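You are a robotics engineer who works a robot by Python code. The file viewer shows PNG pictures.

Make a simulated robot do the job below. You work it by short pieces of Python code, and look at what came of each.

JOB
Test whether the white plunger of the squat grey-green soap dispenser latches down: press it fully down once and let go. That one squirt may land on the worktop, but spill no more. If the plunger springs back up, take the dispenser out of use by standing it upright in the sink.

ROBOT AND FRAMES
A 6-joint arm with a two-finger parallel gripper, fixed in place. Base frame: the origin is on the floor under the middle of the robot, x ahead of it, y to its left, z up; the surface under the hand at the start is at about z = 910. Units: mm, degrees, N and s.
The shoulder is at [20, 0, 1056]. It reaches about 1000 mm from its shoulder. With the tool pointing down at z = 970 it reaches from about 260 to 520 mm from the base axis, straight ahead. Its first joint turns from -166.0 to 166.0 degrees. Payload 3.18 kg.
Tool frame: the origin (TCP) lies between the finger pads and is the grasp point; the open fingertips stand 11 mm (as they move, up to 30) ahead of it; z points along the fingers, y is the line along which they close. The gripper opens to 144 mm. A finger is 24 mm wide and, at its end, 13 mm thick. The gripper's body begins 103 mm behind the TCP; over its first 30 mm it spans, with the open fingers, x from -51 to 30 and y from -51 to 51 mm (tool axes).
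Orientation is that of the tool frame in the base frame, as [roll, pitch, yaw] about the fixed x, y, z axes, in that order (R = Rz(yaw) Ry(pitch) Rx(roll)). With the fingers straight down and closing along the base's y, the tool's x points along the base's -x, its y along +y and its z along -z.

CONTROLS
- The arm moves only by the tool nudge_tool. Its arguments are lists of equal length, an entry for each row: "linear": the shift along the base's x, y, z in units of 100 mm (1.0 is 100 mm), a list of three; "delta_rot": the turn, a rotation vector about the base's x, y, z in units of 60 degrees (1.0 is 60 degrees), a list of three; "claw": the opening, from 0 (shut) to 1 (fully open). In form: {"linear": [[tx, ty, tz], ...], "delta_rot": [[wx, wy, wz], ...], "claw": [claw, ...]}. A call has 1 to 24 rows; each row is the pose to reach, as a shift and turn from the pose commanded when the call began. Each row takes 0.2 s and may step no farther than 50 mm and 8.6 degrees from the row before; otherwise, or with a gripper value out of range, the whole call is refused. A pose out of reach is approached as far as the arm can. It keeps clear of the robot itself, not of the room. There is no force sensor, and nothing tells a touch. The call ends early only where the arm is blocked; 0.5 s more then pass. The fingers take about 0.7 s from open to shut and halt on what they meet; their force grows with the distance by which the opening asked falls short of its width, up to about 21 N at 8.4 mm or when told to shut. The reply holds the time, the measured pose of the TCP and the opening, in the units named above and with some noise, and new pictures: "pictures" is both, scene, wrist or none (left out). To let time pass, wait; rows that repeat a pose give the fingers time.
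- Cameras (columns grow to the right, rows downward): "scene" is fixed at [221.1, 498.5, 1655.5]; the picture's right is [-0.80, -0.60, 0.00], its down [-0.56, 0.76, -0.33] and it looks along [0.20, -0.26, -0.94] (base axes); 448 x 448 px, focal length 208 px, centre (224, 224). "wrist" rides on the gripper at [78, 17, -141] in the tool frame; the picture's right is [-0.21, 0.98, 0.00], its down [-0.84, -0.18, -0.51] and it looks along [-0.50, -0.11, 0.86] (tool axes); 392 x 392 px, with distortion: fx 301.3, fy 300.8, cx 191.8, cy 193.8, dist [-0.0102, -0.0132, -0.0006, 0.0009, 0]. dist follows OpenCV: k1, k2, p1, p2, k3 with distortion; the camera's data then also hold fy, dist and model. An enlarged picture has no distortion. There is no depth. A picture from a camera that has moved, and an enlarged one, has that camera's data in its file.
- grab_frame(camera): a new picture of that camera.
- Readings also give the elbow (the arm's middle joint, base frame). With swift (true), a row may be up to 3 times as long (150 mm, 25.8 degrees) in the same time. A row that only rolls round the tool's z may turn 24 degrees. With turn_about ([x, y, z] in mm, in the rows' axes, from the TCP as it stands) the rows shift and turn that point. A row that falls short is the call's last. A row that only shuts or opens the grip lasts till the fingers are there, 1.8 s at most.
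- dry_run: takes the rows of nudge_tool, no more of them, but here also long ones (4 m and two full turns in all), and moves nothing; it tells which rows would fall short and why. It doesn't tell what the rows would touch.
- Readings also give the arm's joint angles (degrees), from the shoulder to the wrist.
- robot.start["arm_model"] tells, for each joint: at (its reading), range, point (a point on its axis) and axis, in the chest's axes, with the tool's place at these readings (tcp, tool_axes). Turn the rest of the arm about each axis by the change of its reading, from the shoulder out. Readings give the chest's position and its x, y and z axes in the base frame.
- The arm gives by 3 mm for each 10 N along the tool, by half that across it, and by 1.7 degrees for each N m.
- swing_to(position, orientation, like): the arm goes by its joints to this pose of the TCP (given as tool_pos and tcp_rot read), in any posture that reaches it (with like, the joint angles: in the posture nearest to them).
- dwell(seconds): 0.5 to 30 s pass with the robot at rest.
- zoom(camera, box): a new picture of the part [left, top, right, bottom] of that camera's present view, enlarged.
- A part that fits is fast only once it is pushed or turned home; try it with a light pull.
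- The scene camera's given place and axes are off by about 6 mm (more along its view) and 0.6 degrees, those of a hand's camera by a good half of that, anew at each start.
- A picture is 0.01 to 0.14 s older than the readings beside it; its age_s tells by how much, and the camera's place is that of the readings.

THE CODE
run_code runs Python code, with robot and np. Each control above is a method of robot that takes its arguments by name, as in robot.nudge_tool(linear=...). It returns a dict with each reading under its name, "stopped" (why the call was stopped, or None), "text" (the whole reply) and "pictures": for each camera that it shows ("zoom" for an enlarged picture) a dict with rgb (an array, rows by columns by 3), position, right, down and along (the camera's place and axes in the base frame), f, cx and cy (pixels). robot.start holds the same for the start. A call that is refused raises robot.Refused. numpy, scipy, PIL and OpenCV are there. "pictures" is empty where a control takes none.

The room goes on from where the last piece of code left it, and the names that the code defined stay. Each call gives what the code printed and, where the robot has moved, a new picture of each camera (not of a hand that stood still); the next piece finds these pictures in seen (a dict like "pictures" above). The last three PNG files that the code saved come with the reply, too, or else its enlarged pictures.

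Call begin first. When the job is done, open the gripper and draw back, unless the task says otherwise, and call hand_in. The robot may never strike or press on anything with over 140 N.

Request:
begin()

```text
The code runs in /workdir/runs/start0.
clock: 0.0
tool_pos: [439.0, -15.4, 956.9]
tcp_rot: [179.9, 0.2, 180.0]
finger_gap: 143.7
joint angles: [2.1, 16.1, 0.0, 116.8, 0.0, 47.0, -2.1]
elbow: [165.9, -4.7, 1422.8]
chest position: [0.4, -0.1, 1055.8]
chest axes: [[1.0, 0.0, 0.0], [0.0, 1.0, 0.0], [0.0, 0.0, 1.0]]
at 0 s; pictures: scene, wrist
```

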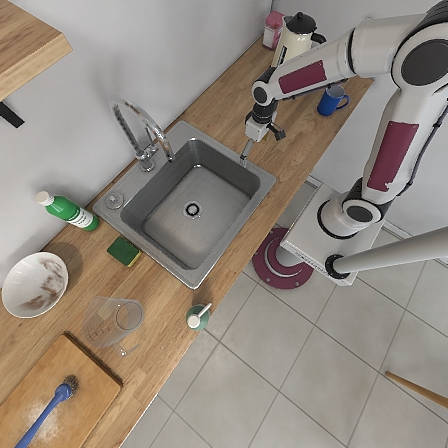

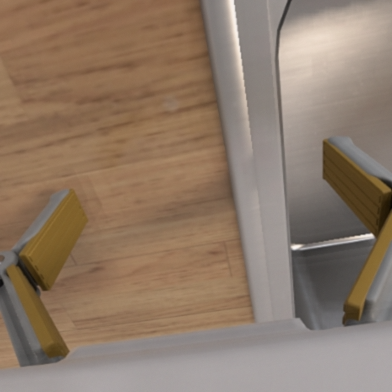

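```python
import numpy as np, json
from PIL import Image
print(robot.start.keys())
print(robot.start['arm_model'])
for k,v in robot.start['pictures'].items():
    print(k,{a:b for a,b in v.items() if a!='rgb'})
z=robot.zoom(camera='scene',box=[160,280,235,355])
print(z['text'])
Image.fromarray(z['pictures']['zoom']['rgb']).save('z1.png')
z2=robot.zoom(camera='scene',box=[80,90,290,300])
Image.fromarray(z2['pictures']['zoom']['rgb']).save('z2.png')
z3=robot.zoom(camera='scene',box=[0,180,240,420])
Image.fromarray(z3['pictures']['zoom']['rgb']).save('z3.png')
print({a:b for a,b in z['pictures']['zoom'].items() if a!='rgb'}, z['pictures']['zoom']['rgb'].shape)
```

```text
dict_keys(['stopped', 'text', 'clock', 'tool_pos', 'tcp_rot', 'finger_gap', 'joint angles', 'elbow', 'chest position', 'chest axes', 'pictures', 'arm_model'])
{'at': [2.07, 16.1, 0.0, 116.76, 0.02, 47.05, -2.07], 'range': [[-164.0, 164.0], [-84.0, 118.0], [0.0, 0.0], [2.0, 147.0], [-164.0, 164.0], [-115.0, 55.0], [-172.0, 172.0]], 'point': [[20.0, 0.0, -168.4], [20.0, 0.0, 0.0], [52.7, -1.2, 113.4], [165.8, -5.3, 367.4], [270.7, -9.1, 322.2], [438.4, -15.1, 166.6], [438.5, -15.1, 96.6]], 'axis': [[0.0, 0.0, -1.0], [0.0361, 0.9993, 0.0], [0.0, 0.0, 0.0], [0.0361, 0.9993, 0.0], [0.7325, -0.0265, -0.6802], [0.0363, 0.9993, 0.0002], [0.0016, 0.0002, -1.0]], 'slides': [False, False, False, False, False, False, False], 'tcp': [438.8, -15.1, -99.4], 'tool_axes': [[-1.0, 0.0001, -0.0016], [0.0001, 1.0, 0.0002], [0.0016, 0.0002, -1.0]]}
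scene {'position': array([ 221.1,  498.5, 1655.5]), 'right': array([-0.8034, -0.5954,  0.    ]), 'down': array([-0.5624,  0.7589, -0.3284]), 'along': array([ 0.1955, -0.2639, -0.9445]), 'f': 207.8, 'cx': 224.0, 'cy': 224.0, 'age_s': 0.118}
wrist {'position': array([ 360.7,    1.5, 1097.5]), 'right': array([ 2.094e-01,  9.779e-01, -2.000e-04]), 'down': array([ 0.8427, -0.1803,  0.5074]), 'along': array([ 0.4961, -0.1064, -0.8617]), 'f': 301.3, 'cx': 191.8, 'cy': 193.8, 'fy': 300.8, 'dist': array([-0.0102, -0.0132, -0.0006,  0.0009,  0.    ]), 'model': 'radial', 'age_s': 0.114}
5.97 times; it has an f, cx and cy of its own
{'position': array([ 221.1,  498.5, 1655.5]), 'right': array([-0.8034, -0.5954,  0.    ]), 'down': array([-0.5624,  0.7589, -0.3284]), 'along': array([ 0.1955, -0.2639, -0.9445]), 'f': 1241.2, 'cx': 382.3, 'cy': -334.5, 'age_s': 0.118} (448, 448, 3)
at 0 s; pictures: z1.png, z2.png, z3.png
```

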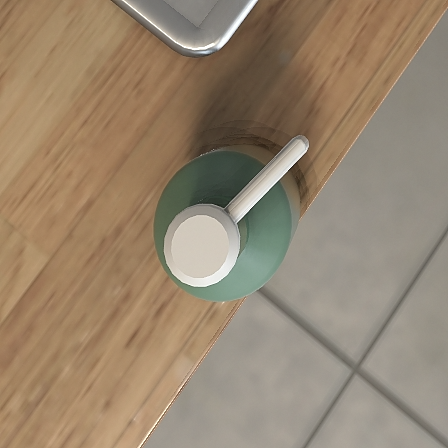

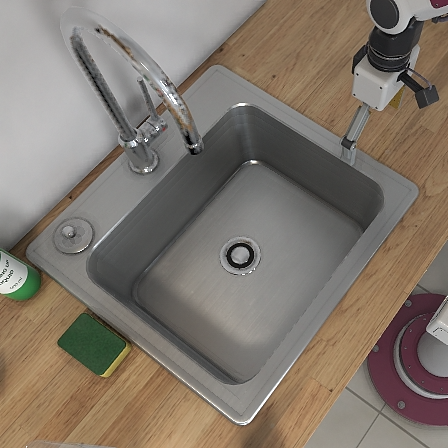

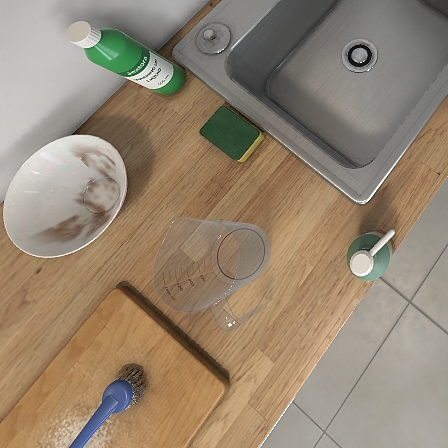

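```python
from scipy.spatial.transform import Rotation as Rot
import cv2
def ray(p,u,v):
    if 'dist' in p and p.get('dist') is not None and np.any(p['dist']):
        K=np.array([[p['f'],0,p['cx']],[0,p.get('fy',p['f']),p['cy']],[0,0,1]])
        x,y=cv2.undistortPoints(np.array([[[u,v]]],float),K,np.array(p['dist'],float))[0,0]
    else:
        x=(u-p['cx'])/p['f'];y=(v-p['cy'])/p.get('fy',p['f'])
    d=np.array(p['along'])+x*np.array(p['right'])+y*np.array(p['down'])
    return np.array(p['position'],float),d/np.linalg.norm(d)
def onz(p,u,v,z):
    o,d=ray(p,u,v);return o+d*(z-o[2])/d[2]
def proj(p,X):
    r=np.array(X,float)-p['position'];c=np.array([r@p['right'],r@p['down'],r@p['along']])
    if 'dist' in p:
        K=np.array([[p['f'],0,p['cx']],[0,p.get('fy',p['f']),p['cy']],[0,0,1]])
        return cv2.projectPoints(c[None],np.zeros(3),np.zeros(3),K,np.array(p['dist'],float))[0][0,0]
    return np.array([p['cx']+p['f']*c[0]/c[2],p['cy']+p['f']*c[1]/c[2]])
def tri(rs):
    A=np.zeros((3,3));b=np.zeros(3)
    for o,d in rs:
        M=np.eye(3)-np.outer(d,d);A+=M;b+=M@o
    X=np.linalg.solve(A,b)
    return X,[round(float(np.linalg.norm(np.cross(X-o,d))),1) for o,d in rs]
np.set_printoptions(precision=1,suppress=True)
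P1=z['pictures']['zoom'];P2=z2['pictures']['zoom'];P3=z3['pictures']['zoom']
for zz in [910,960,1000,1040,1080]:
    print(zz,'head',onz(P1,199,247,zz),'tip',onz(P1,302,143,zz),'body',onz(P1,225,225,zz))
print('edge',onz(P1,140,447,910),onz(P1,447,14,910))
for n,(u,v) in dict(c1=(243,425),c2=(420,186),c3=(217,64),c4=(24,250),i1=(240,388),i2=(387,190),i3=(238,99),i4=(83,268),faucet=(143,160)).items(): print(n,onz(P2,u,v,912))
for zz in [700,740,780]: print('drain',onz(P2,240,256,zz))
print('jug',onz(P3,241,253,910),'sponge',onz(P3,232,133,930))
```

```text
910 head [255.5 620.4 910. ] tip [242.8 544.8 910. ] body [251.  603.3 910. ]
960 head [253.2 612.2 960. ] tip [241.3 541.7 960. ] body [249.  596.3 960. ]
1000 head [ 251.3  605.7 1000. ] tip [ 240.1  539.3 1000. ] body [ 247.4  590.7 1000. ]
1040 head [ 249.5  599.1 1040. ] tip [ 239.   536.8 1040. ] body [ 245.8  585.1 1040. ]
1080 head [ 247.6  592.6 1080. ] tip [ 237.8  534.3 1080. ] body [ 244.2  579.4 1080. ]
edge [220.  712.3 910. ] [218.  439.6 910. ]
c1 [317.2 541.4 912. ]
c2 [321.7  -2.4 912. ]
c3 [831.5   0.4 912. ]
c4 [832.1 543.1 912. ]
i1 [357.9 499.3 912. ]
i2 [368.   42.9 912. ]
i3 [735.8  45.7 912. ]
i4 [719.7 503.8 912. ]
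faucet [791.3 272.4 912. ]
drain [589.1 265.6 700. ]
drain [573.7 275.3 740. ]
drain [558.3 285.1 780. ]
jug [436.4 732.8 910. ] sponge [593.7 587.6 930. ]
at 0 s; pictures: none, as the robot has not moved
```

```python
from scipy.optimize import least_squares
AM=robot.start['arm_model'];CH=np.array([0,0,1056.])
def fk(q,pts=False):
    R=np.eye(3);t=np.zeros(3);P=[]
    for i in range(7):
        a=np.array(AM['axis'][i]);p=np.array(AM['point'][i])
        P.append(R@p+t+CH)
        if np.linalg.norm(a)<.5: continue
        Ri=Rot.from_rotvec(a/np.linalg.norm(a)*np.radians(q[i]-AM['at'][i])).as_matrix()
        t=t+R@(p-Ri@p);R=R@Ri
    T=R@np.array(AM['tcp'])+t+CH;M=R@np.array(AM['tool_axes']).T
    return (T,M,P) if pts else (T,M)
idx=[0,1,3,4,5,6]
def ik(pos,R,q0):
    lo=np.array([AM['range'][i][0] for i in idx]);hi=np.array([AM['range'][i][1] for i in idx])
    def f(x):
        q=np.zeros(7);q[idx]=x;T,M=fk(q)
        return np.r_[T-pos,300*Rot.from_matrix(M@R.T).as_rotvec()]
    s=least_squares(f,np.clip(np.array(q0)[idx],lo+.01,hi-.01),bounds=(lo,hi))
    q=np.zeros(7);q[idx]=s.x
    return q,float(np.linalg.norm(s.fun))
def RT(az,lean,roll=0):
    # tool pointing down, leaned outward by lean toward azimuth az; roll 0: camera on the near/under side; 180: camera on far/top side
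    return (Rot.from_euler('z',az,degrees=True)*Rot.from_euler('y',-lean,degrees=True)*Rot.from_euler('xyz',[180,0,180],degrees=True)*Rot.from_euler('z',roll,degrees=True)).as_matrix()
S=dict(pos=np.array(robot.start['tool_pos'],float),R=Rot.from_euler('xyz',robot.start['tcp_rot'],degrees=True).as_matrix(),claw=1.0,last=robot.start)
def rows(pos,R,step=35,astep=6,claw=None):
    d=np.array(pos,float)-S['pos'];w=Rot.from_matrix(R@S['R'].T).as_rotvec(degrees=True)
    n=max(1,int(np.ceil(max(np.linalg.norm(d)/step,np.linalg.norm(w)/astep))))
    return d,w,n
def rep(r):
    print('t',r['clock'],'pos',r['tool_pos'],'rot',r['tcp_rot'],'gap',r['finger_gap'],'q',r['joint angles'],'stopped',r['stopped'],'err',np.array(r['tool_pos'])-S['pos'])
def move(pos=None,R=None,claw=None,step=35,astep=6,pictures='none',quiet=False):
    pos=S['pos'].copy() if pos is None else np.array(pos,float)
    R=S['R'] if R is None else R
    if claw is not None:S['claw']=claw
    d,w,n=rows(pos,R,step,astep);done=0
    while done<n:
        m=min(24,n-done)
        r=robot.nudge_tool(linear=[(d*(k+1)/n/100).tolist() for k in range(m)],delta_rot=[(w*(k+1)/n/60).tolist() for k in range(m)],claw=[S['claw']]*m,pictures=pictures)
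        S['pos']=S['pos']+d*m/n;S['R']=Rot.from_rotvec(w*m/n,degrees=True).as_matrix()@S['R'];S['last']=r;done+=m
        if r['stopped']:
            print('STOP',r['text']);sync(r);raise RuntimeError('stopped')
    if not quiet:rep(r)
    return r
def sync(r):
    S['pos']=np.array(r['tool_pos'],float);S['R']=Rot.from_euler('xyz',r['tcp_rot'],degrees=True).as_matrix();S['last']=r
def dry(pos,R):
    d,w,n=rows(pos,R);n=min(n,24)
    r=robot.dry_run(linear=[(d*(k+1)/n/100).tolist() for k in range(n)],delta_rot=[(w*(k+1)/n/60).tolist() for k in range(n)],claw=[S['claw']]*n)
    print(r['text'])
q0=robot.start['joint angles']
print(fk(q0), RT(0,0))
for pos,az,lean,roll in [((250,598,1070),69,0,0),((250,598,1070),69,30,0),((250,598,1070),69,35,0),((250,598,1070),69,45,0),((250,598,960),69,30,0),((250,598,960),69,45,0),((250,598,960),69,60,0),((250,598,1150),69,45,0),((220,470,1130),69,60,0),((550,380,790),35,45,0),((550,380,790),35,30,0),((550,380,1020),35,45,0),((550,380,1020),35,30,0)]:
    print(pos,az,lean,roll,ik(np.array(pos),RT(az,lean,roll),[-az,30,0,90,0,30,0]))
r=move([439,-15,1060],RT(0,12))
```

```text
(array([438.7, -15.4, 956.4]), array([[-1., -0.,  0.],
       [-0.,  1., -0.],
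       [-0., -0., -1.]])) [[-1.  0.  0.]
 [ 0.  1.  0.]
 [ 0.  0. -1.]]
(250, 598, 1070) 69 0 0 (array([-69. ,  29.3,   0. ,  81.9,   0. ,  55. ,  -0. ]), 83.26013273878553)
(250, 598, 1070) 69 30 0 (array([-69. ,  22.4,   0. ,  92.1,   0. ,  35.5,  -0.1]), 2.051725801555563e-11)
(250, 598, 1070) 69 35 0 (array([-69. ,  20.4,   0. ,  97.5,   0.1,  27.1,  -0.1]), 2.686903729212386e-13)
(250, 598, 1070) 69 45 0 (array([-69. ,  17.5,   0. , 107.5,   0.2,  10. ,  -0.2]), 2.6858575790772815e-13)
(250, 598, 960) 69 30 0 (array([-69. ,  29.5,   0. , 101. ,   0.1,  19.5,  -0.1]), 8.470500963441407e-13)
(250, 598, 960) 69 45 0 (array([-69. ,  27.2,   0. , 114.5,  -0.3,  -6.7,   0.2]), 2.4514917065292006e-13)
(250, 598, 960) 69 60 0 (array([-68.9,  29.7,   0. , 124.3,  -0.1, -34. ,   0. ]), 1.4475523222792335e-13)
(250, 598, 1150) 69 45 0 (array([-69. ,  13.1,   0. ,  99.2,   0.1,  22.7,  -0.1]), 5.419588077974689e-12)
(220, 470, 1130) 69 60 0 (array([-65.3,  -5.7,   0. , 136. , -17.6, -10.7,  15.5]), 5.002417321601298e-13)
(550, 380, 790) 35 45 0 (array([-35.9,  48.9,   0. , 112.7,   1.4, -26.7,  -0.6]), 3.06784917685455e-13)
(550, 380, 790) 35 30 0 (array([-35.8,  47.8,   0. , 102.1, -68.8,   0.4,  69.5]), 9.283439596382204e-13)
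(550, 380, 1020) 35 45 0 (array([-35.9,  22.8,   0. , 109. , -11.4,   3.3,  12. ]), 1.3407909301128495e-13)
(550, 380, 1020) 35 30 0 (array([-35.8,  26.7,   0. ,  94.3,  -0.8,  29.1,   1.4]), 2.704131991120071e-12)
t 1.2 pos [438.0, -14.1, 1059.8] rot [-179.8, 11.8, 180.0] gap 144.0 q [2.2, 1.8, 0.0, 116.9, 0.5, 49.5, -2.5] stopped None err [-1.   0.9 -0.2]
at 1 s; pictures: scene, wrist
```

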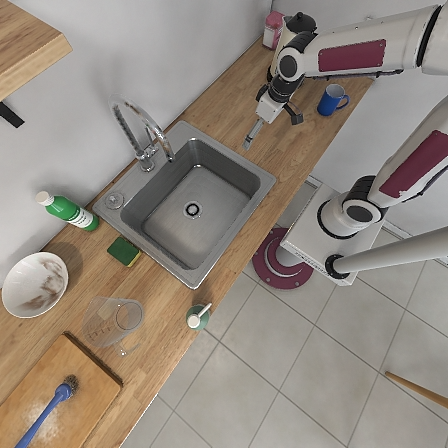

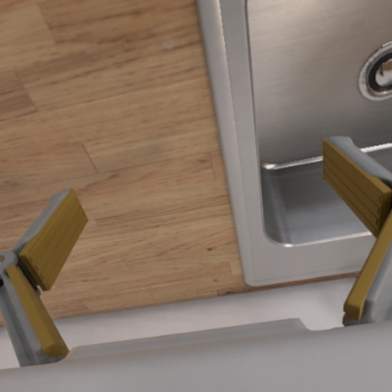

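```python
move([460,150,1120],RT(18,25))
move([350,360,1120],RT(46,30))
r=move([210,470,1090],RT(66,35),pictures='both')
W1=r['pictures']['wrist'];Image.fromarray(W1['rgb']).resize((784,784),Image.LANCZOS).save('w1.png')
```

```text
t 3.0 pos [459.6, 150.6, 1119.7] rot [-179.8, 25.1, -161.9] gap 143.6 q [-19.2, -1.8, 0.0, 113.6, -0.9, 43.2, 1.7] stopped None err [-0.4  0.6 -0.3]
t 5.3 pos [351.1, 360.5, 1119.4] rot [-179.9, 29.9, -133.8] gap 143.6 q [-48.0, -0.8, 0.0, 114.3, -1.7, 36.6, 3.0] stopped None err [ 1.1  0.5 -0.6]
t 7.3 pos [209.0, 470.8, 1089.1] rot [-179.8, 34.8, -113.9] gap 143.9 q [-68.9, 1.2, 0.0, 119.7, -4.2, 24.3, 6.1] stopped None err [-1.   0.8 -0.9]
at 7 s; pictures: scene, wrist, w1.png
```

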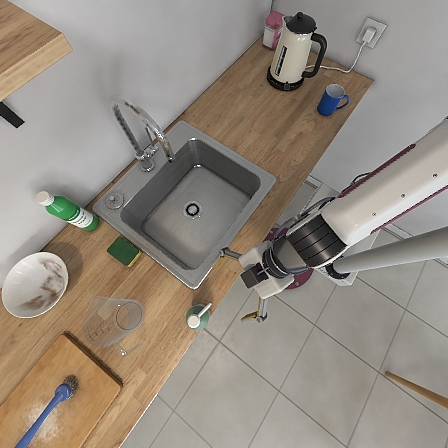

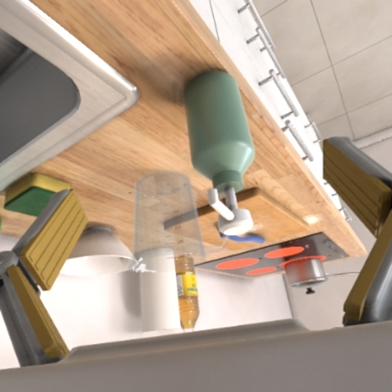

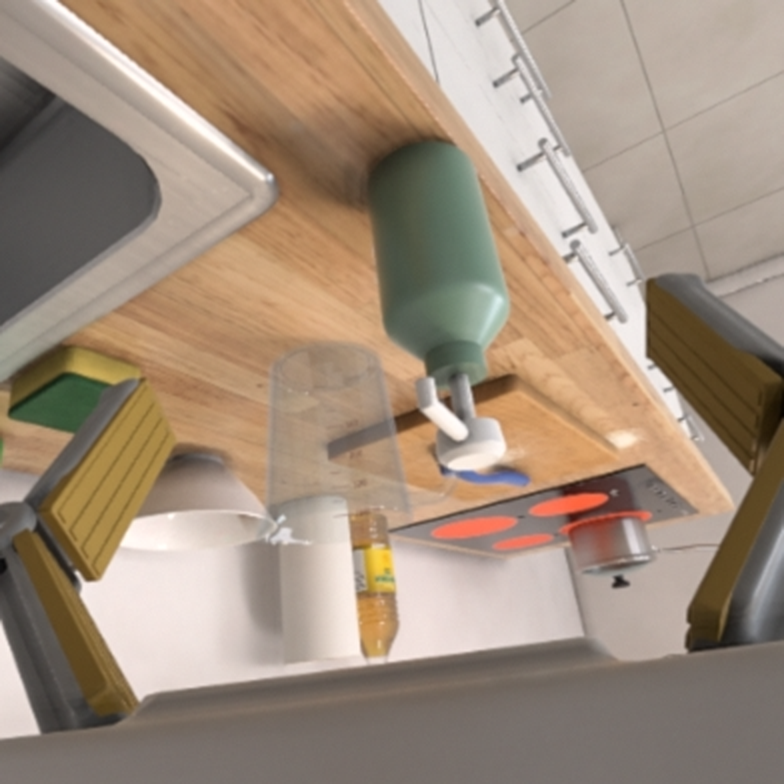

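```python
def zm(cam,box,name,flip=False):
    r=robot.zoom(camera=cam,box=[int(b) for b in box]);p=r['pictures']['zoom']
    im=Image.fromarray(p['rgb']);im=im.resize((im.width*2,im.height*2),Image.LANCZOS)
    im.save(name)
    q=dict(p);q['f']=p['f']*2;q['cx']=p['cx']*2+.5;q['cy']=p['cy']*2+.5;q['rgb']=np.array(im)
    if 'fy' in q:q['fy']=p['fy']*2
    return q
A1=zm('wrist',[125,60,315,250],'a1.png')
A2=zm('wrist',[185,160,265,240],'a2.png')
print({a:b for a,b in A1.items() if a!='rgb'})
```

```text
{'position': array([ 135.5,  343.4, 1161.8]), 'right': array([-0.8,  0.6,  0.1]), 'down': array([0.3, 0.3, 0.9]), 'along': array([ 0.5,  0.8, -0.4]), 'f': 1236.8, 'cx': 276.1, 'cy': 552.5, 'age_s': 0.131}
at 7 s; pictures: a1.png, a2.png
```

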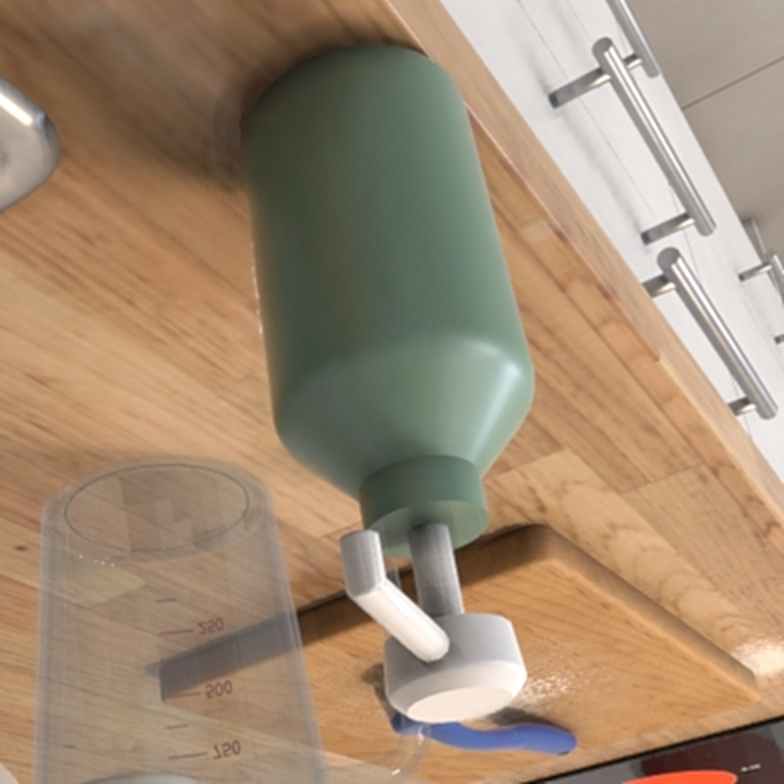

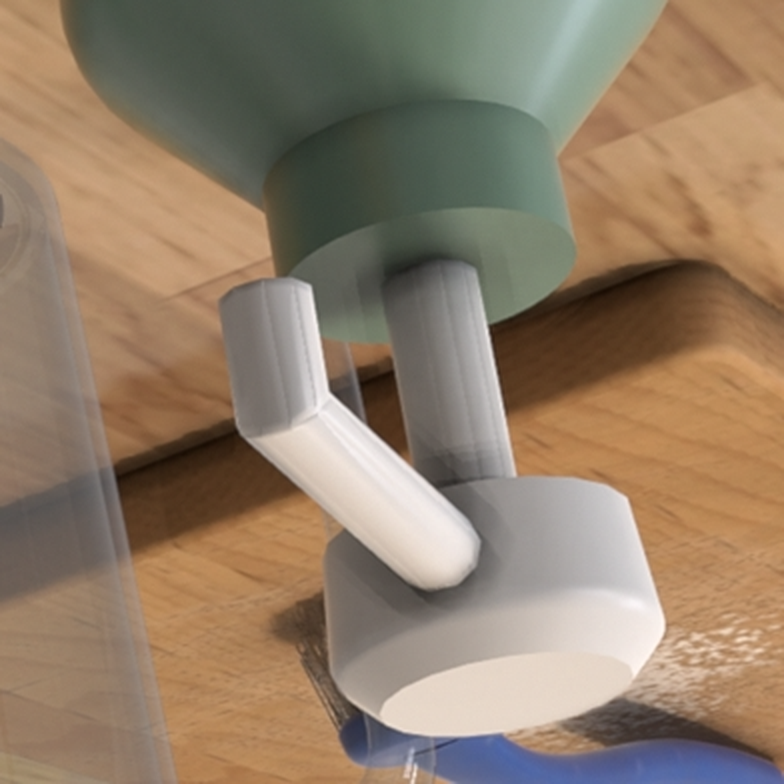

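```python
print('head',tri([ray(A2,507,694),ray(P1,199,247)]))
print('spout bend',tri([ray(A2,283,420),ray(P1,302,143)]))
print(ik(np.array([110,540,1070]),RT(35,45),r['joint angles']))
dry([120,530,1075],RT(35,42))
r=move([120,530,1075],RT(35,42),pictures='both')
```

```text
head (array([ 244.9,  594. , 1079. ]), [3.1, 3.1])
spout bend (array([ 235.2,  536.3, 1070.9]), [3.3, 3.3])
(array([-98.4,  15.5,   0. , 110.5, -58.6,  47.8, 102.4]), 1.3274779504144067e-12)
would fall short: row 6 (row 6: the arm would meet the robot's body; short by 20.0 mm and 6.0 degrees; no clear posture reaches the last pose from here; it does with the tool turned by [-9.0, 12.0, 0.0] degrees about the base axes)
t 8.8 pos [136.9, 518.7, 1079.0] rot [-179.5, 40.5, -139.3] gap 143.8 q [-92.2, 10.2, 0.0, 113.8, -51.5, 40.8, 87.4] stopped None err [ 16.9 -11.3   4. ]
at 9 s; pictures: scene, wrist
```

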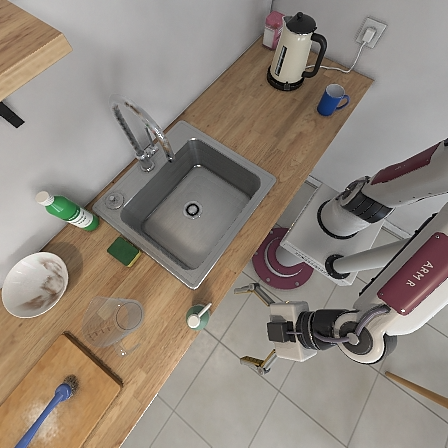

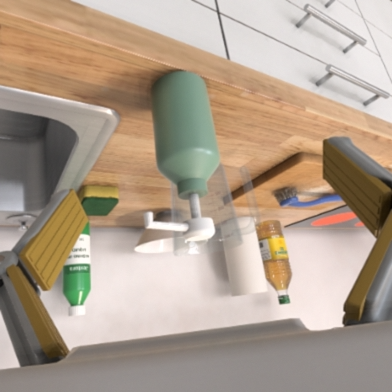

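```python
print(r['text'])
sync(r)
B1=zm('wrist',[90,60,290,260],'b1.png')
B2=zm('wrist',[135,170,225,260],'b2.png')
print({a:b for a,b in B1.items() if a!='rgb'})
```

```text
clock: 8.8
tool_pos: [136.9, 518.7, 1079.0]
tcp_rot: [-179.5, 40.5, -139.3]
finger_gap: 143.8
joint angles: [-92.2, 10.2, 0.0, 113.8, -51.5, 40.8, 87.4]
elbow: [16.3, 106.3, 1437.0]
out of reach, approached as far as the arm can: row 6 (row 6: the arm would meet the robot's body; short by 21.0 mm and 6.0 degrees)
joints allow a turn about the tool's z of: [80.0, -260.0]
chest position: [0.4, -0.1, 1055.8]
chest axes: [[1.0, 0.0, 0.0], [0.0, 1.0, 0.0], [0.0, 0.0, 1.0]]
{'position': array([  11.4,  432.1, 1134.5]), 'right': array([-0.5,  0.8,  0.1]), 'down': array([0.4, 0.1, 0.9]), 'along': array([ 0.8,  0.5, -0.3]), 'f': 1174.4, 'cx': 399.9, 'cy': 525.1, 'age_s': 0.126}
at 9 s; pictures: b1.png, b2.png
```

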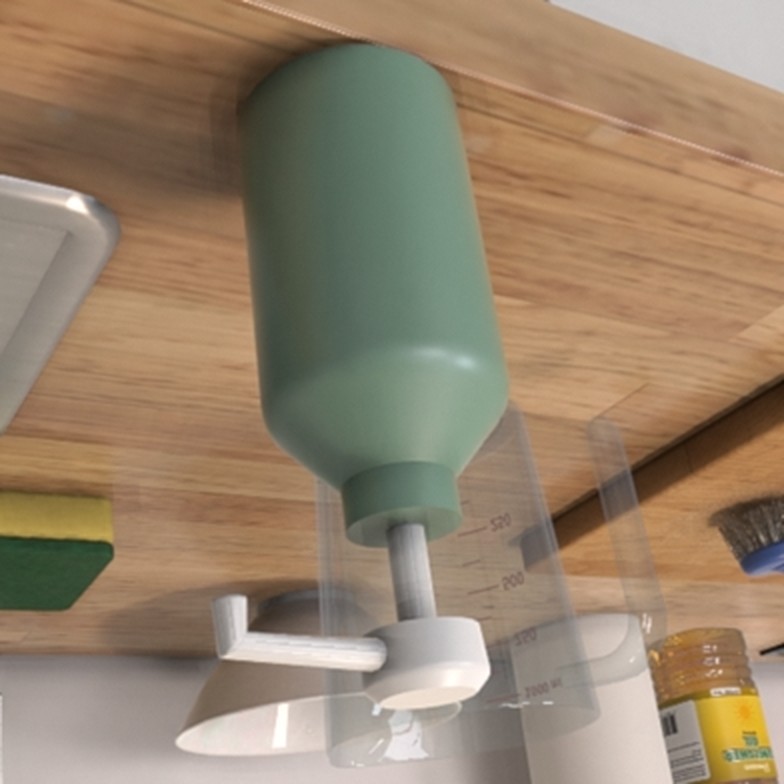

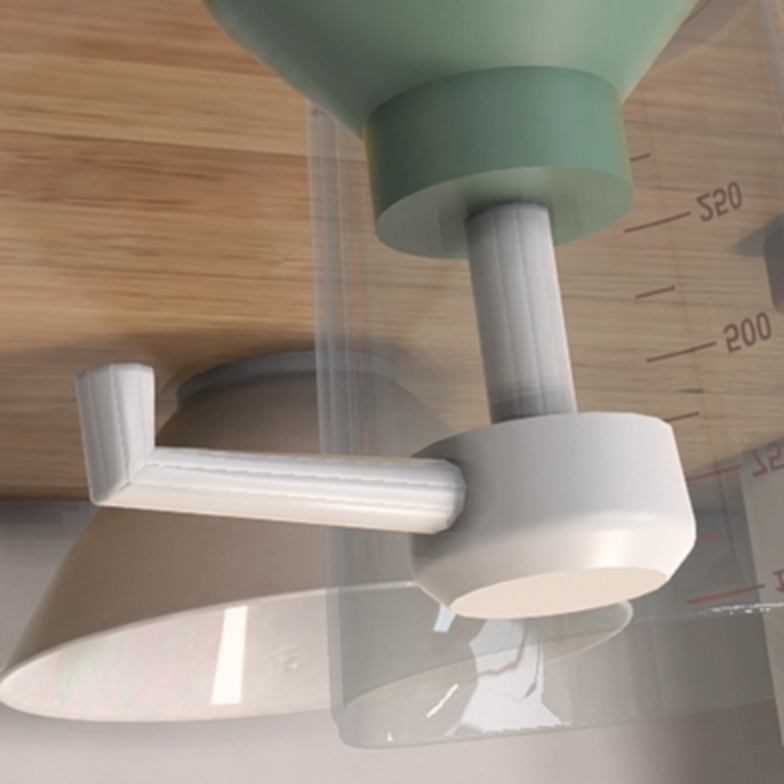

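```python
H,e=tri([ray(A2,507,694),ray(B2,560,592)]);print('head',H,e)
print('head3',tri([ray(A2,507,694),ray(B2,560,592),ray(P1,199,247)]))
C,e=tri([ray(A2,430,275),ray(B2,505,212)]);print('collar',C,e)
print('nozzle',tri([ray(A2,266,296),ray(B2,115,372)]))
def width(p,a,b,X):
    o,d1=ray(p,*a);_,d2=ray(p,*b);return np.linalg.norm(X-o)*np.linalg.norm(d1-d2)
print('top flat',width(B2,(450,607),(670,576),H),'head',width(B2,(412,560),(695,530),H),'collar',width(B2,(375,230),(635,192),C),'body',width(B1,(262,405),(510,385),C-[0,0,35]))
def circ(c,rad,n=60):
    return [np.array(c)+rad*np.array([np.cos(a),np.sin(a),0]) for a in np.linspace(0,2*np.pi,n)]
def overlay(p,curves,name):
    im=p['rgb'].copy()
    for cu in curves:
        pts=np.array([proj(p,X) for X in cu]).round().astype(np.int32)
        cv2.polylines(im,[pts],False,(255,0,0),1)
    Image.fromarray(im).save(name)
cs=[circ(H,12),circ(C,15),circ([C[0],C[1],910],31),circ([C[0],C[1],1005],31)]
overlay(A1,cs,'o1.png');overlay(B1,cs,'o2.png');overlay(P1,cs,'o3.png')
```

```text
head [ 238.2  586.  1082. ] [0.1, 0.1]
head3 (array([ 245.1,  592.6, 1079.8]), [3.8, 1.7, 2.6])
collar [ 237.6  585.5 1039.3] [0.1, 0.1]
nozzle (array([ 229.7,  533.3, 1062.2]), [0.1, 0.1])
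top flat 23.4242204684418 head 30.060501844391244 collar 29.037587648294117 body 63.39752423645907
at 9 s; pictures: o1.png, o2.png, o3.png
```

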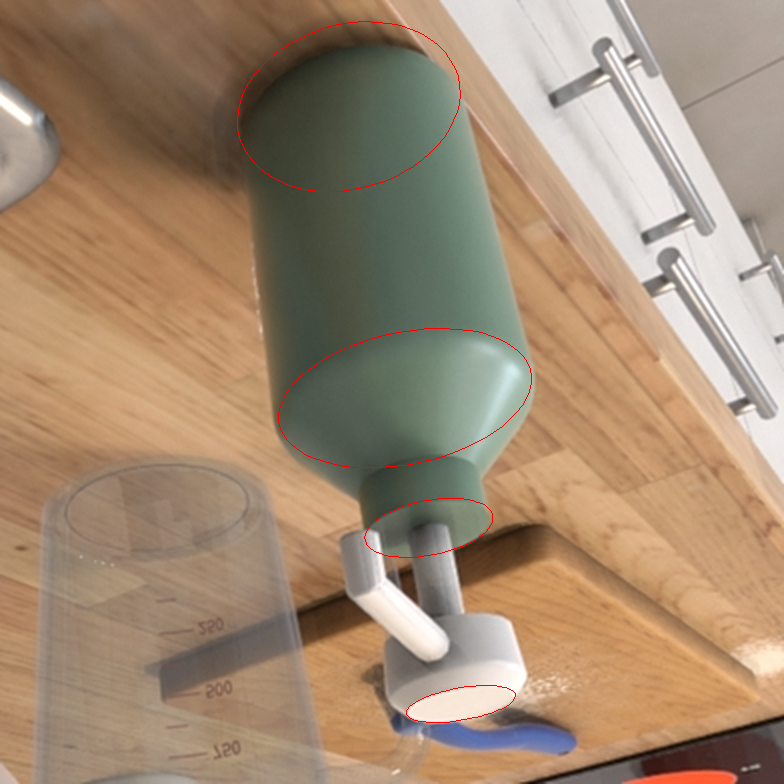

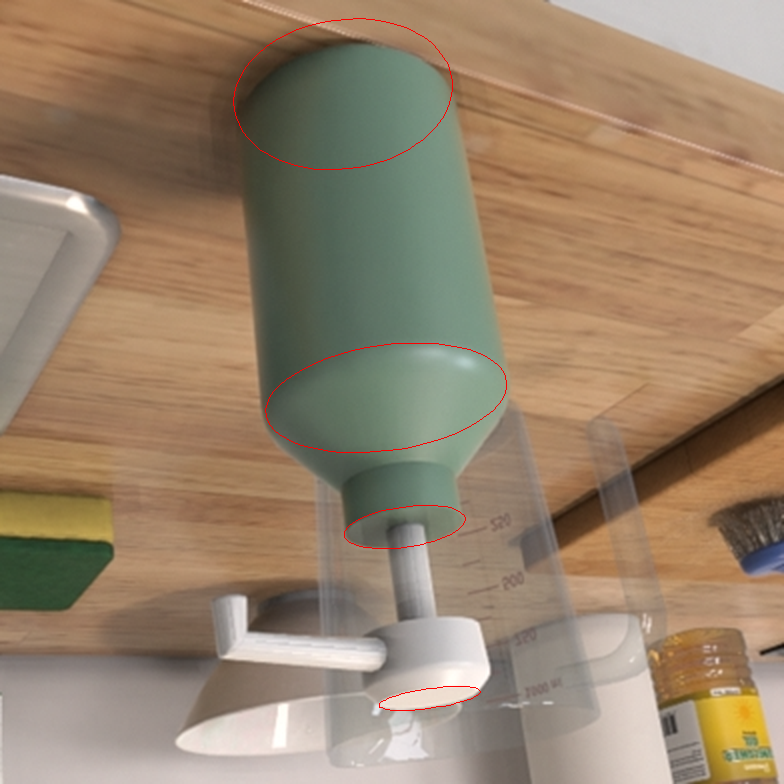

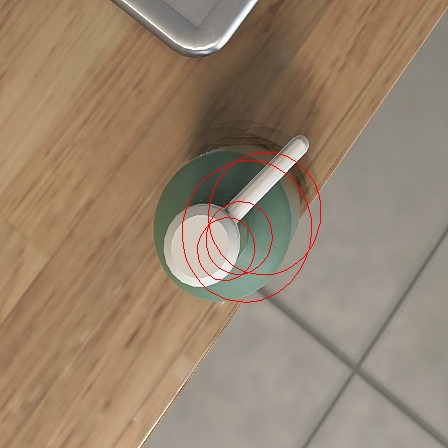

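```python
def chk(pos,R):
    d,w,n=rows(pos,R);n=min(n,24)
    t=robot.dry_run(linear=[(d*(k+1)/n/100).tolist() for k in range(n)],delta_rot=[(w*(k+1)/n/60).tolist() for k in range(n)],claw=[S['claw']]*n)['text']
    return t
def go(pos,R=None,**k):
    R=S['R'] if R is None else R
    t=chk(pos,R)
    if 'would fall short' in t: raise RuntimeError(t)
    return move(pos,R,**k)
print(chk([210,480,1130],RT(66,35)))
go([210,480,1130],RT(66,35))
r=go([295,480,1110],RT(110,35),pictures='both')
def look(name,X,half=45):
    r=robot.grab_frame(camera='wrist');p=r['pictures']['wrist']
    u,v=proj(p,X);l=int(np.clip(u-half,0,392-2*half));t=int(np.clip(v-half,0,392-2*half))
    return zm('wrist',[l,t,l+2*half,t+2*half],name)
C2=look('c2.png',[240,580,1062],55)
```

```text
every row is in reach
t 10.4 pos [209.5, 481.8, 1129.1] rot [-179.9, 35.4, -113.6] gap 143.8 q [-69.4, 0.4, 0.0, 113.8, -3.8, 30.6, 5.8] stopped None err [-0.5  1.8 -0.9]
t 12.6 pos [292.1, 480.6, 1109.0] rot [-179.7, 35.2, -71.0] gap 143.8 q [-46.3, 15.2, 0.0, 98.4, 38.4, 55.0, -82.0] stopped None err [-2.9  0.6 -1. ]
at 13 s; pictures: scene, wrist, c2.png
```

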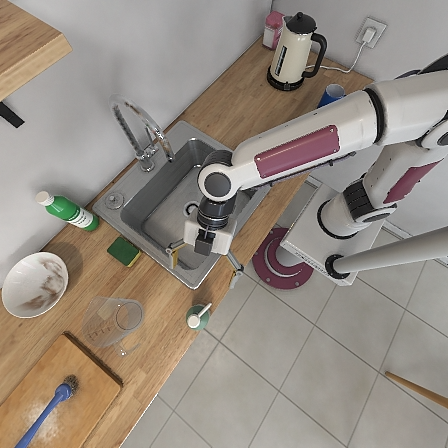

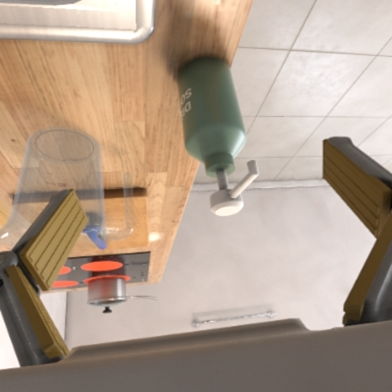

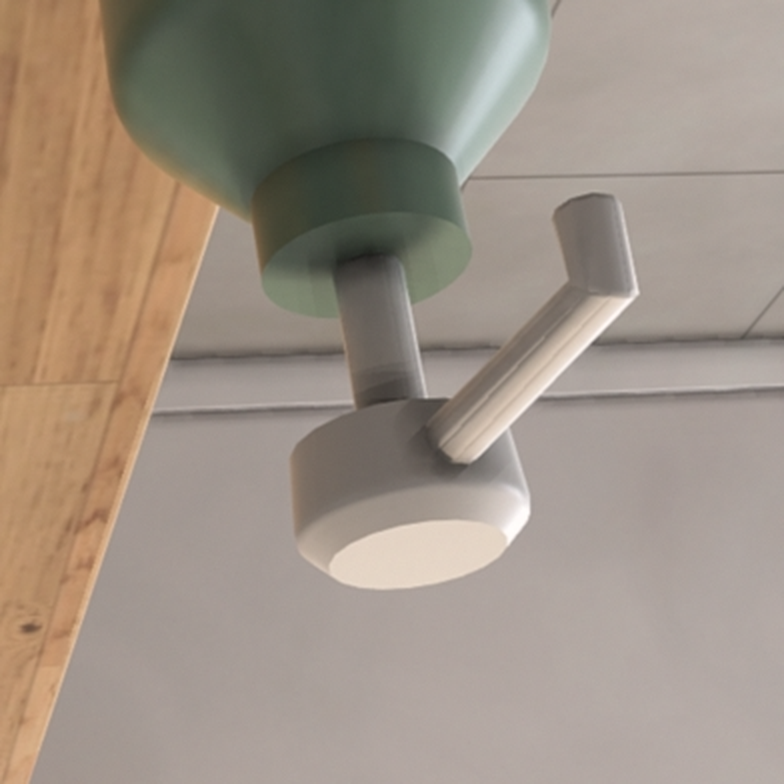

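```python
print(tri([ray(A2,507,694),ray(B2,560,592),ray(C2,418,554)]))
print(tri([ray(A2,430,275),ray(B2,505,212),ray(C2,367,265)]))
go([245,550,1170],RT(68,30,0))
go([245,550,1170],RT(68,30,80),astep=8)
D2=look('d2.png',[242,580,1070],55)
go([245,570,1170],RT(68,30,150),astep=8)
E2=look('e2.png',[242,580,1070],55)
```

```text
(array([ 238.4,  586.2, 1081.9]), [0.1, 0.2, 0.1])
(array([ 238.2,  586.1, 1039. ]), [0.3, 0.2, 0.2])
t 14.7 pos [242.2, 550.1, 1169.7] rot [-179.7, 30.1, -113.2] gap 143.8 q [-68.5, 12.7, 0.0, 89.4, -1.6, 47.8, 2.6] stopped None err [-2.8  0.1 -0.3]
t 17.5 pos [241.7, 549.7, 1170.1] rot [151.0, 4.7, 165.6] gap 144.2 q [-68.3, 13.0, 0.0, 88.6, -0.7, 49.0, 81.8] stopped None err [-3.3 -0.3  0.1]
t 19.8 pos [241.4, 570.3, 1168.7] rot [165.4, -25.8, 100.4] gap 143.7 q [-68.6, 15.8, 0.0, 84.7, 0.6, 50.2, 151.2] stopped None err [-3.6  0.3 -1.3]
at 20 s; pictures: scene, wrist, d2.png, e2.png
```

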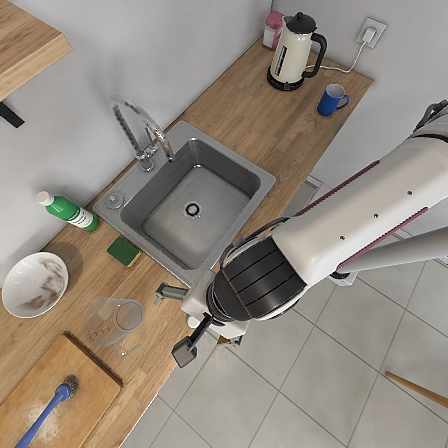

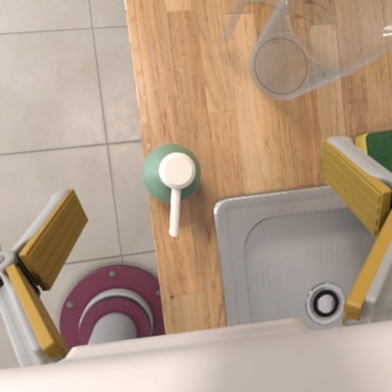

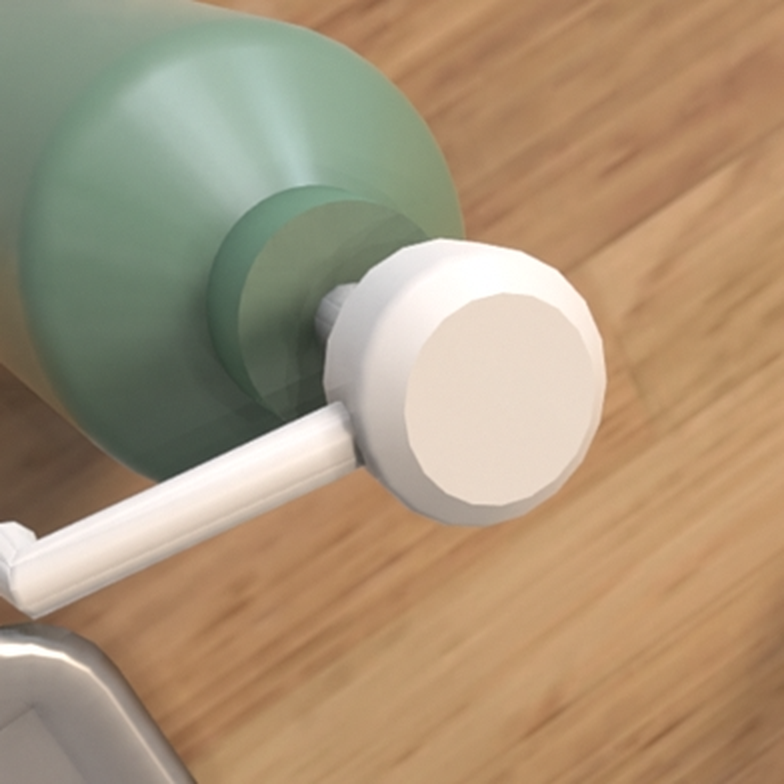

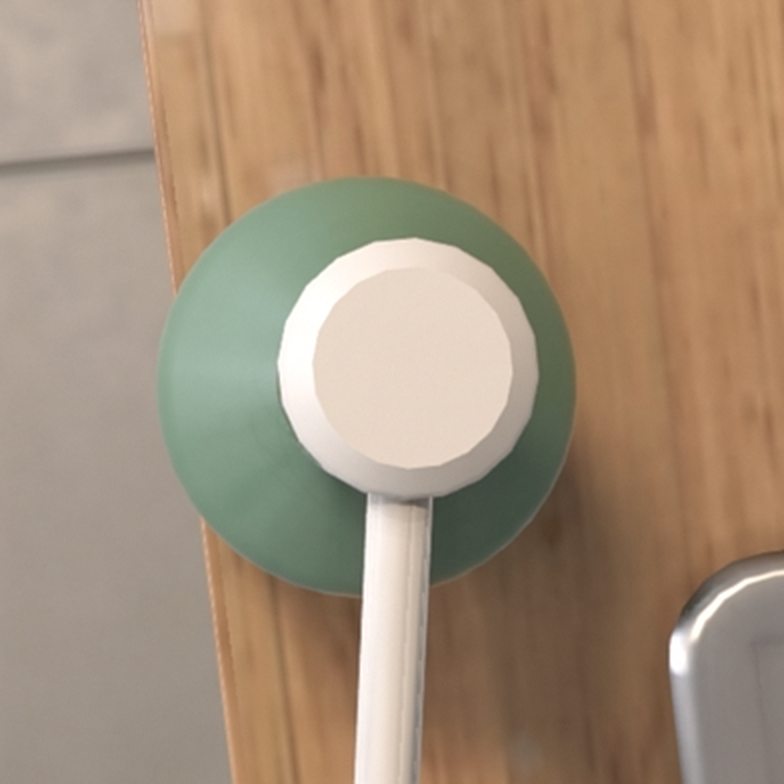

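```python
obs={'head':[(A2,507,694),(B2,560,592),(C2,418,554),(D2,502,399),(E2,413,367)],
     'collar':[(A2,430,275),(B2,505,212),(C2,367,265)],
     'noz':[(A2,266,296),(B2,115,372),(C2,586,208)]}
print(tri([ray(*o) for o in obs['head']]))
def corr(p,c):
    M=np.array([p['right'],p['down'],p['along']]).T
    q=dict(p);q['position']=np.array(p['position'])+M@c[:3]
    M2=M@Rot.from_rotvec(c[3:],degrees=True).as_matrix()
    q['right'],q['down'],q['along']=M2.T
    return q
names=list(obs)
def res(x):
    out=[]
    for i,n in enumerate(names):
        X=x[6+3*i:9+3*i]
        for p,u,v in obs[n]:
            q=corr(p,x[:6]);out+=list((proj(q,X)-[u,v])/q['f']*np.linalg.norm(X-q['position'])/0.5)
    return np.r_[out,x[:3]/3,x[3:6]/0.35]
s=least_squares(res,np.r_[np.zeros(6),H,C,230,533,1062])
CW=s.x[:6];print(np.round(CW,2).tolist(),s.x[6:].reshape(-1,3),np.abs(s.fun).max())
print('sd',np.sqrt(np.diag(np.linalg.inv(s.jac.T@s.jac))))
H=s.x[6:9];C=s.x[9:12];NZ=s.x[12:15]
E2c=corr(E2,CW)
print('edge',onz(E2c,145,0,912),onz(E2c,232,783,912))
We=corr(seen['wrist'],CW)
print('sink corner',onz(We,217,203,914), 'drain',tri([ray(We,325,303),ray(P2,240,256)]))
```

```text
(array([ 240.5,  585.4, 1082.6]), [2.4, 2.1, 1.7, 2.8, 3.9])
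[-3.14, -1.64, -0.72, 0.16, 0.08, -0.39] [[ 240.8  585.7 1079. ]
 [ 240.6  585.3 1035.6]
 [ 232.2  532.1 1059.4]] 1.2189071087012087
sd [1.4 1.5 2.  0.3 0.3 0.2 0.4 0.6 1.2 0.5 0.6 1.  0.5 0.6 1. ]
edge [213.  666.3 912. ] [211.6 514.8 912. ]
sink corner [305.5 539.6 914. ] drain (array([588.3, 258.6, 686.2]), [7.0, 7.0])
at 20 s; pictures: none, as the robot has not moved
```

```python
go([245,560,1175],RT(69,28,70),astep=8)
go([240,560,1175],RT(69,26,0),astep=8)
move(claw=0)
def avg(n=6):
    Ps=[];Rs=[]
    for i in range(n):
        r=robot.dwell(seconds=0.5);Ps.append(r['tool_pos']);Rs.append(r['tcp_rot'])
    return np.mean(Ps,0),Rot.from_euler('xyz',Rs,degrees=True).mean().as_matrix(),np.std(Ps,0)
p_,R_,sd=avg();print(p_,sd,S['pos'],Rot.from_matrix(R_@S['R'].T).as_rotvec(degrees=True))
S['pos']=p_;S['R']=R_
AZ=69.3
for l in [15,18,20,22,25]:
    R=RT(AZ,l);tip=np.array([12,0,30]);
    print(l,[ik(H+[0,0,dz]-R@tip,R,[-69,20,0,90,0,50,0]) for dz in (25,-28)])
F1=zm('wrist',[130,110,290,270],'f1.png')
```

```text
t 22.5 pos [241.6, 559.3, 1174.5] rot [154.2, 9.2, 175.9] gap 144.0 q [-68.6, 15.6, 0.0, 83.3, -0.6, 53.8, 70.8] stopped None err [-3.4 -0.7 -0.5]
t 25.0 pos [237.3, 560.6, 1173.7] rot [-179.6, 26.5, -112.0] gap 144.0 q [-69.3, 15.8, 0.0, 82.9, -1.1, 54.8, 1.8] stopped None err [-2.7  0.6 -1.3]
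t 26.3 pos [237.3, 560.6, 1173.7] rot [-179.8, 26.6, -112.0] gap 0.1 q [-69.3, 15.8, 0.0, 82.9, -1.1, 54.9, 1.8] stopped None err [-2.7  0.6 -1.3]
[ 237.3  560.6 1173.7] [0. 0. 0.] [ 240.  560. 1175.] [ 0.5 -0.4 -1.1]
15 [(array([-69.4,  22.4,   0. ,  80.9,  -0. ,  55. ,   0.1]), 40.699856122661444), (array([-69.4,  26.6,   0. ,  80.5,  -0. ,  55. ,   0.1]), 17.7253617539409)]
18 [(array([-69.4,  22.1,   0. ,  80.5,  -0. ,  55. ,   0.1]), 26.77743743971852), (array([-69.4,  26.3,   0. ,  80.1,  -0. ,  55. ,   0.1]), 3.745372780867919)]
20 [(array([-69.4,  21.9,   0. ,  80.2,  -0. ,  55. ,   0.1]), 17.474383261528683), (array([-69.4,  25.3,   0. ,  81.7,  -0. ,  53. ,   0.1]), 1.5660776337805398e-13)]
22 [(array([-69.4,  21.7,   0. ,  79.9,  -0. ,  55. ,   0.1]), 8.154482475167901), (array([-69.4,  24. ,   0. ,  84.5,  -0. ,  49.6,   0.1]), 5.3285815360587425e-14)]
25 [(array([-69.4,  20.7,   0. ,  81.5,  -0. ,  52.9,   0.1]), 1.4065577905912664e-13), (array([-69.4,  22. ,   0. ,  88.5,  -0. ,  44.5,   0.1]), 2.1937837456065044e-13)]
at 29 s; pictures: scene, wrist, f1.png
```

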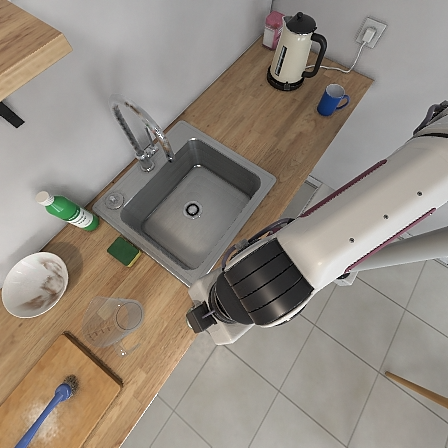

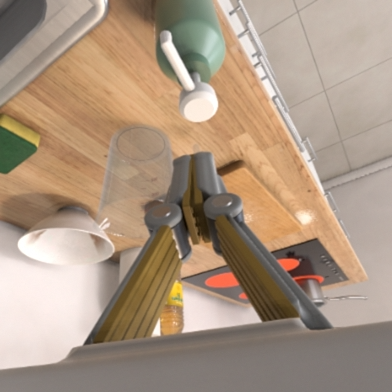

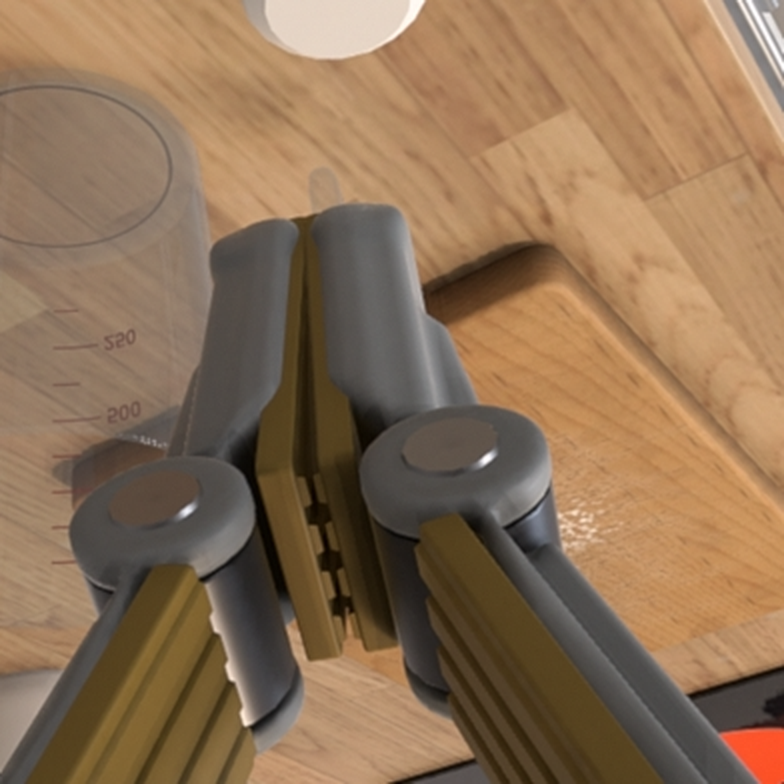

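```python
def totool(p,u,v,pos,R):
    o,d=ray(corr(p,CW),u,v);return R.T@(o-pos),R.T@d
for uv in [(305,217),(215,245),(400,208)]:
    o,d=totool(F1,*uv,S['pos'],S['R'])
    print(uv,[o+d*(x-o[0])/d[0] for x in (6,8,10,12)])
LEAN=26
RP=RT(AZ,LEAN);TIP=np.array([10,0,29.])
r=go(H+[0,0,25]-RP@TIP,RP,step=20,pictures='both')
F2=zm('wrist',[130,80,270,220],'f2.png')
G2=zm('scene',[160,280,235,355],'g2.png')
```

```text
(305, 217) [array([ 6. , -0.7, 41.5]), array([ 8. , -0.3, 36.7]), array([10. ,  0.2, 31.8]), array([12. ,  0.6, 27. ])]
(215, 245) [array([  6. , -12.8,  37.8]), array([  8. , -12. ,  33.1]), array([ 10. , -11.3,  28.3]), array([ 12. , -10.5,  23.6])]
(400, 208) [array([ 6. , 12. , 38.5]), array([ 8. , 12.1, 33.7]), array([10. , 12.2, 29. ]), array([12. , 12.2, 24.2])]
t 30.5 pos [238.8, 582.2, 1133.5] rot [-179.6, 25.6, -110.6] gap 0.1 q [-69.6, 20.0, 0.0, 83.1, -0.6, 51.3, 0.6] stopped None err [-0.6  0.  -1. ]
at 30 s; pictures: scene, wrist, f2.png, g2.png
```

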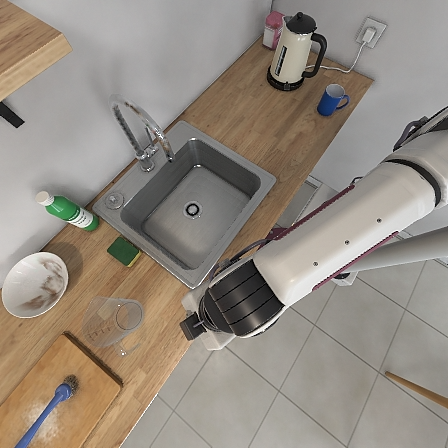

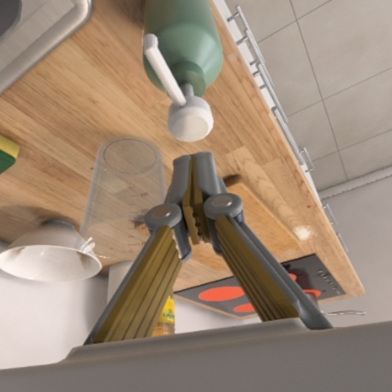

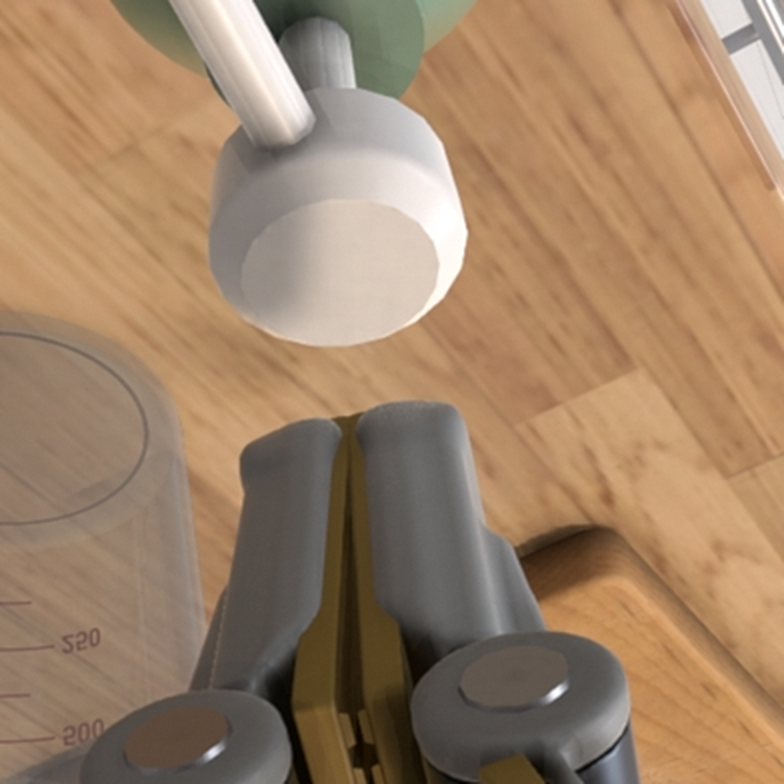

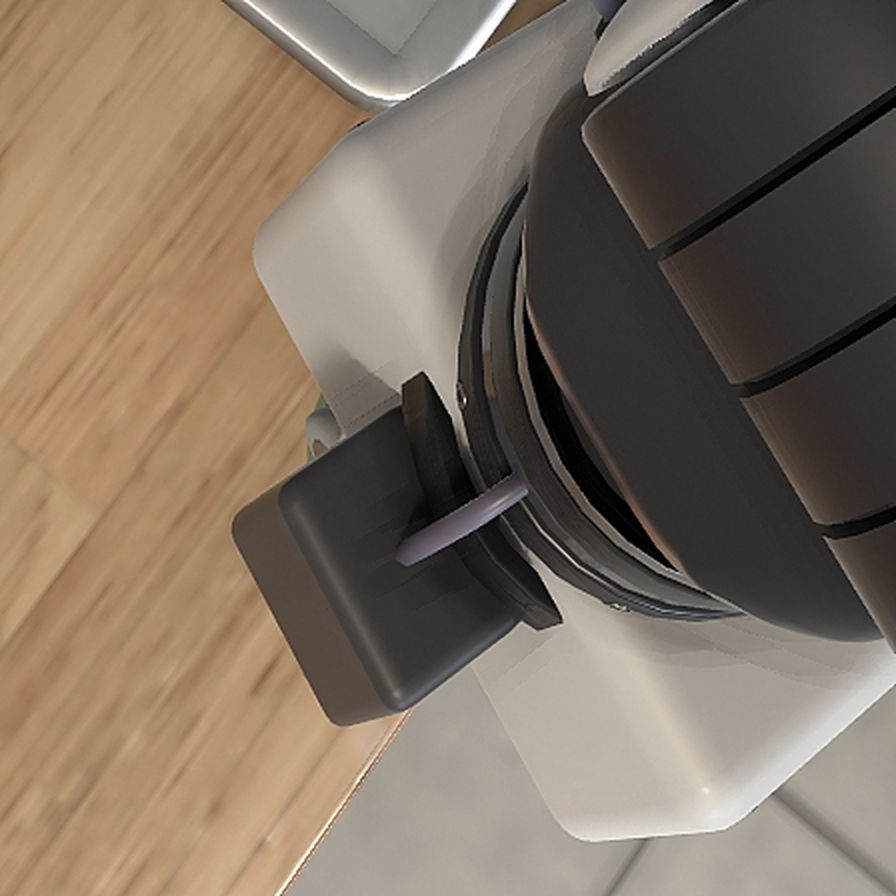

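```python
print('pred',proj(corr(F2,CW),H),'obs (340,272)', onz(corr(F2,CW),340,272,H[2]))
obs['head'].append((F2,340,272))
s=least_squares(res,s.x);CW=s.x[:6];H=s.x[6:9];C=s.x[9:12];NZ=s.x[12:15];print(CW,H,C,NZ)
def meas(r):return np.array(r['tool_pos']),Rot.from_euler('xyz',r['tcp_rot'],degrees=True).as_matrix()
r=go(H+[0,0,5]-RP@TIP,RP,step=7)
r=robot.dwell(seconds=0.5);rep(r)
p_,R_=meas(r);print('tip',p_+R_@TIP)
F3=zm('wrist',[130,80,270,220],'f3.png')
```

```text
pred [338.  266.8] obs (340,272) [ 241.   586.5 1079. ]
[-3.3 -2.1 -1.4  0.1  0.1 -0.4] [ 240.7  585.8 1079.1] [ 240.5  585.3 1035.7] [ 232.1  531.9 1059.3]
t 31.6 pos [239.1, 582.4, 1114.4] rot [-179.6, 25.7, -110.6] gap 0.1 q [-69.6, 20.4, 0.0, 85.9, -0.6, 48.0, 0.6] stopped None err [-0.3  0.1 -0.2]
t 32.1 pos [239.0, 582.4, 1114.7] rot [-179.6, 25.7, -110.6] gap 0.1 q [-69.6, 20.4, 0.0, 85.9, -0.6, 48.1, 0.6] stopped None err [-0.4  0.1  0.1]
tip [ 240.4  585.7 1084.2]
at 32 s; pictures: scene, wrist, f3.png
```

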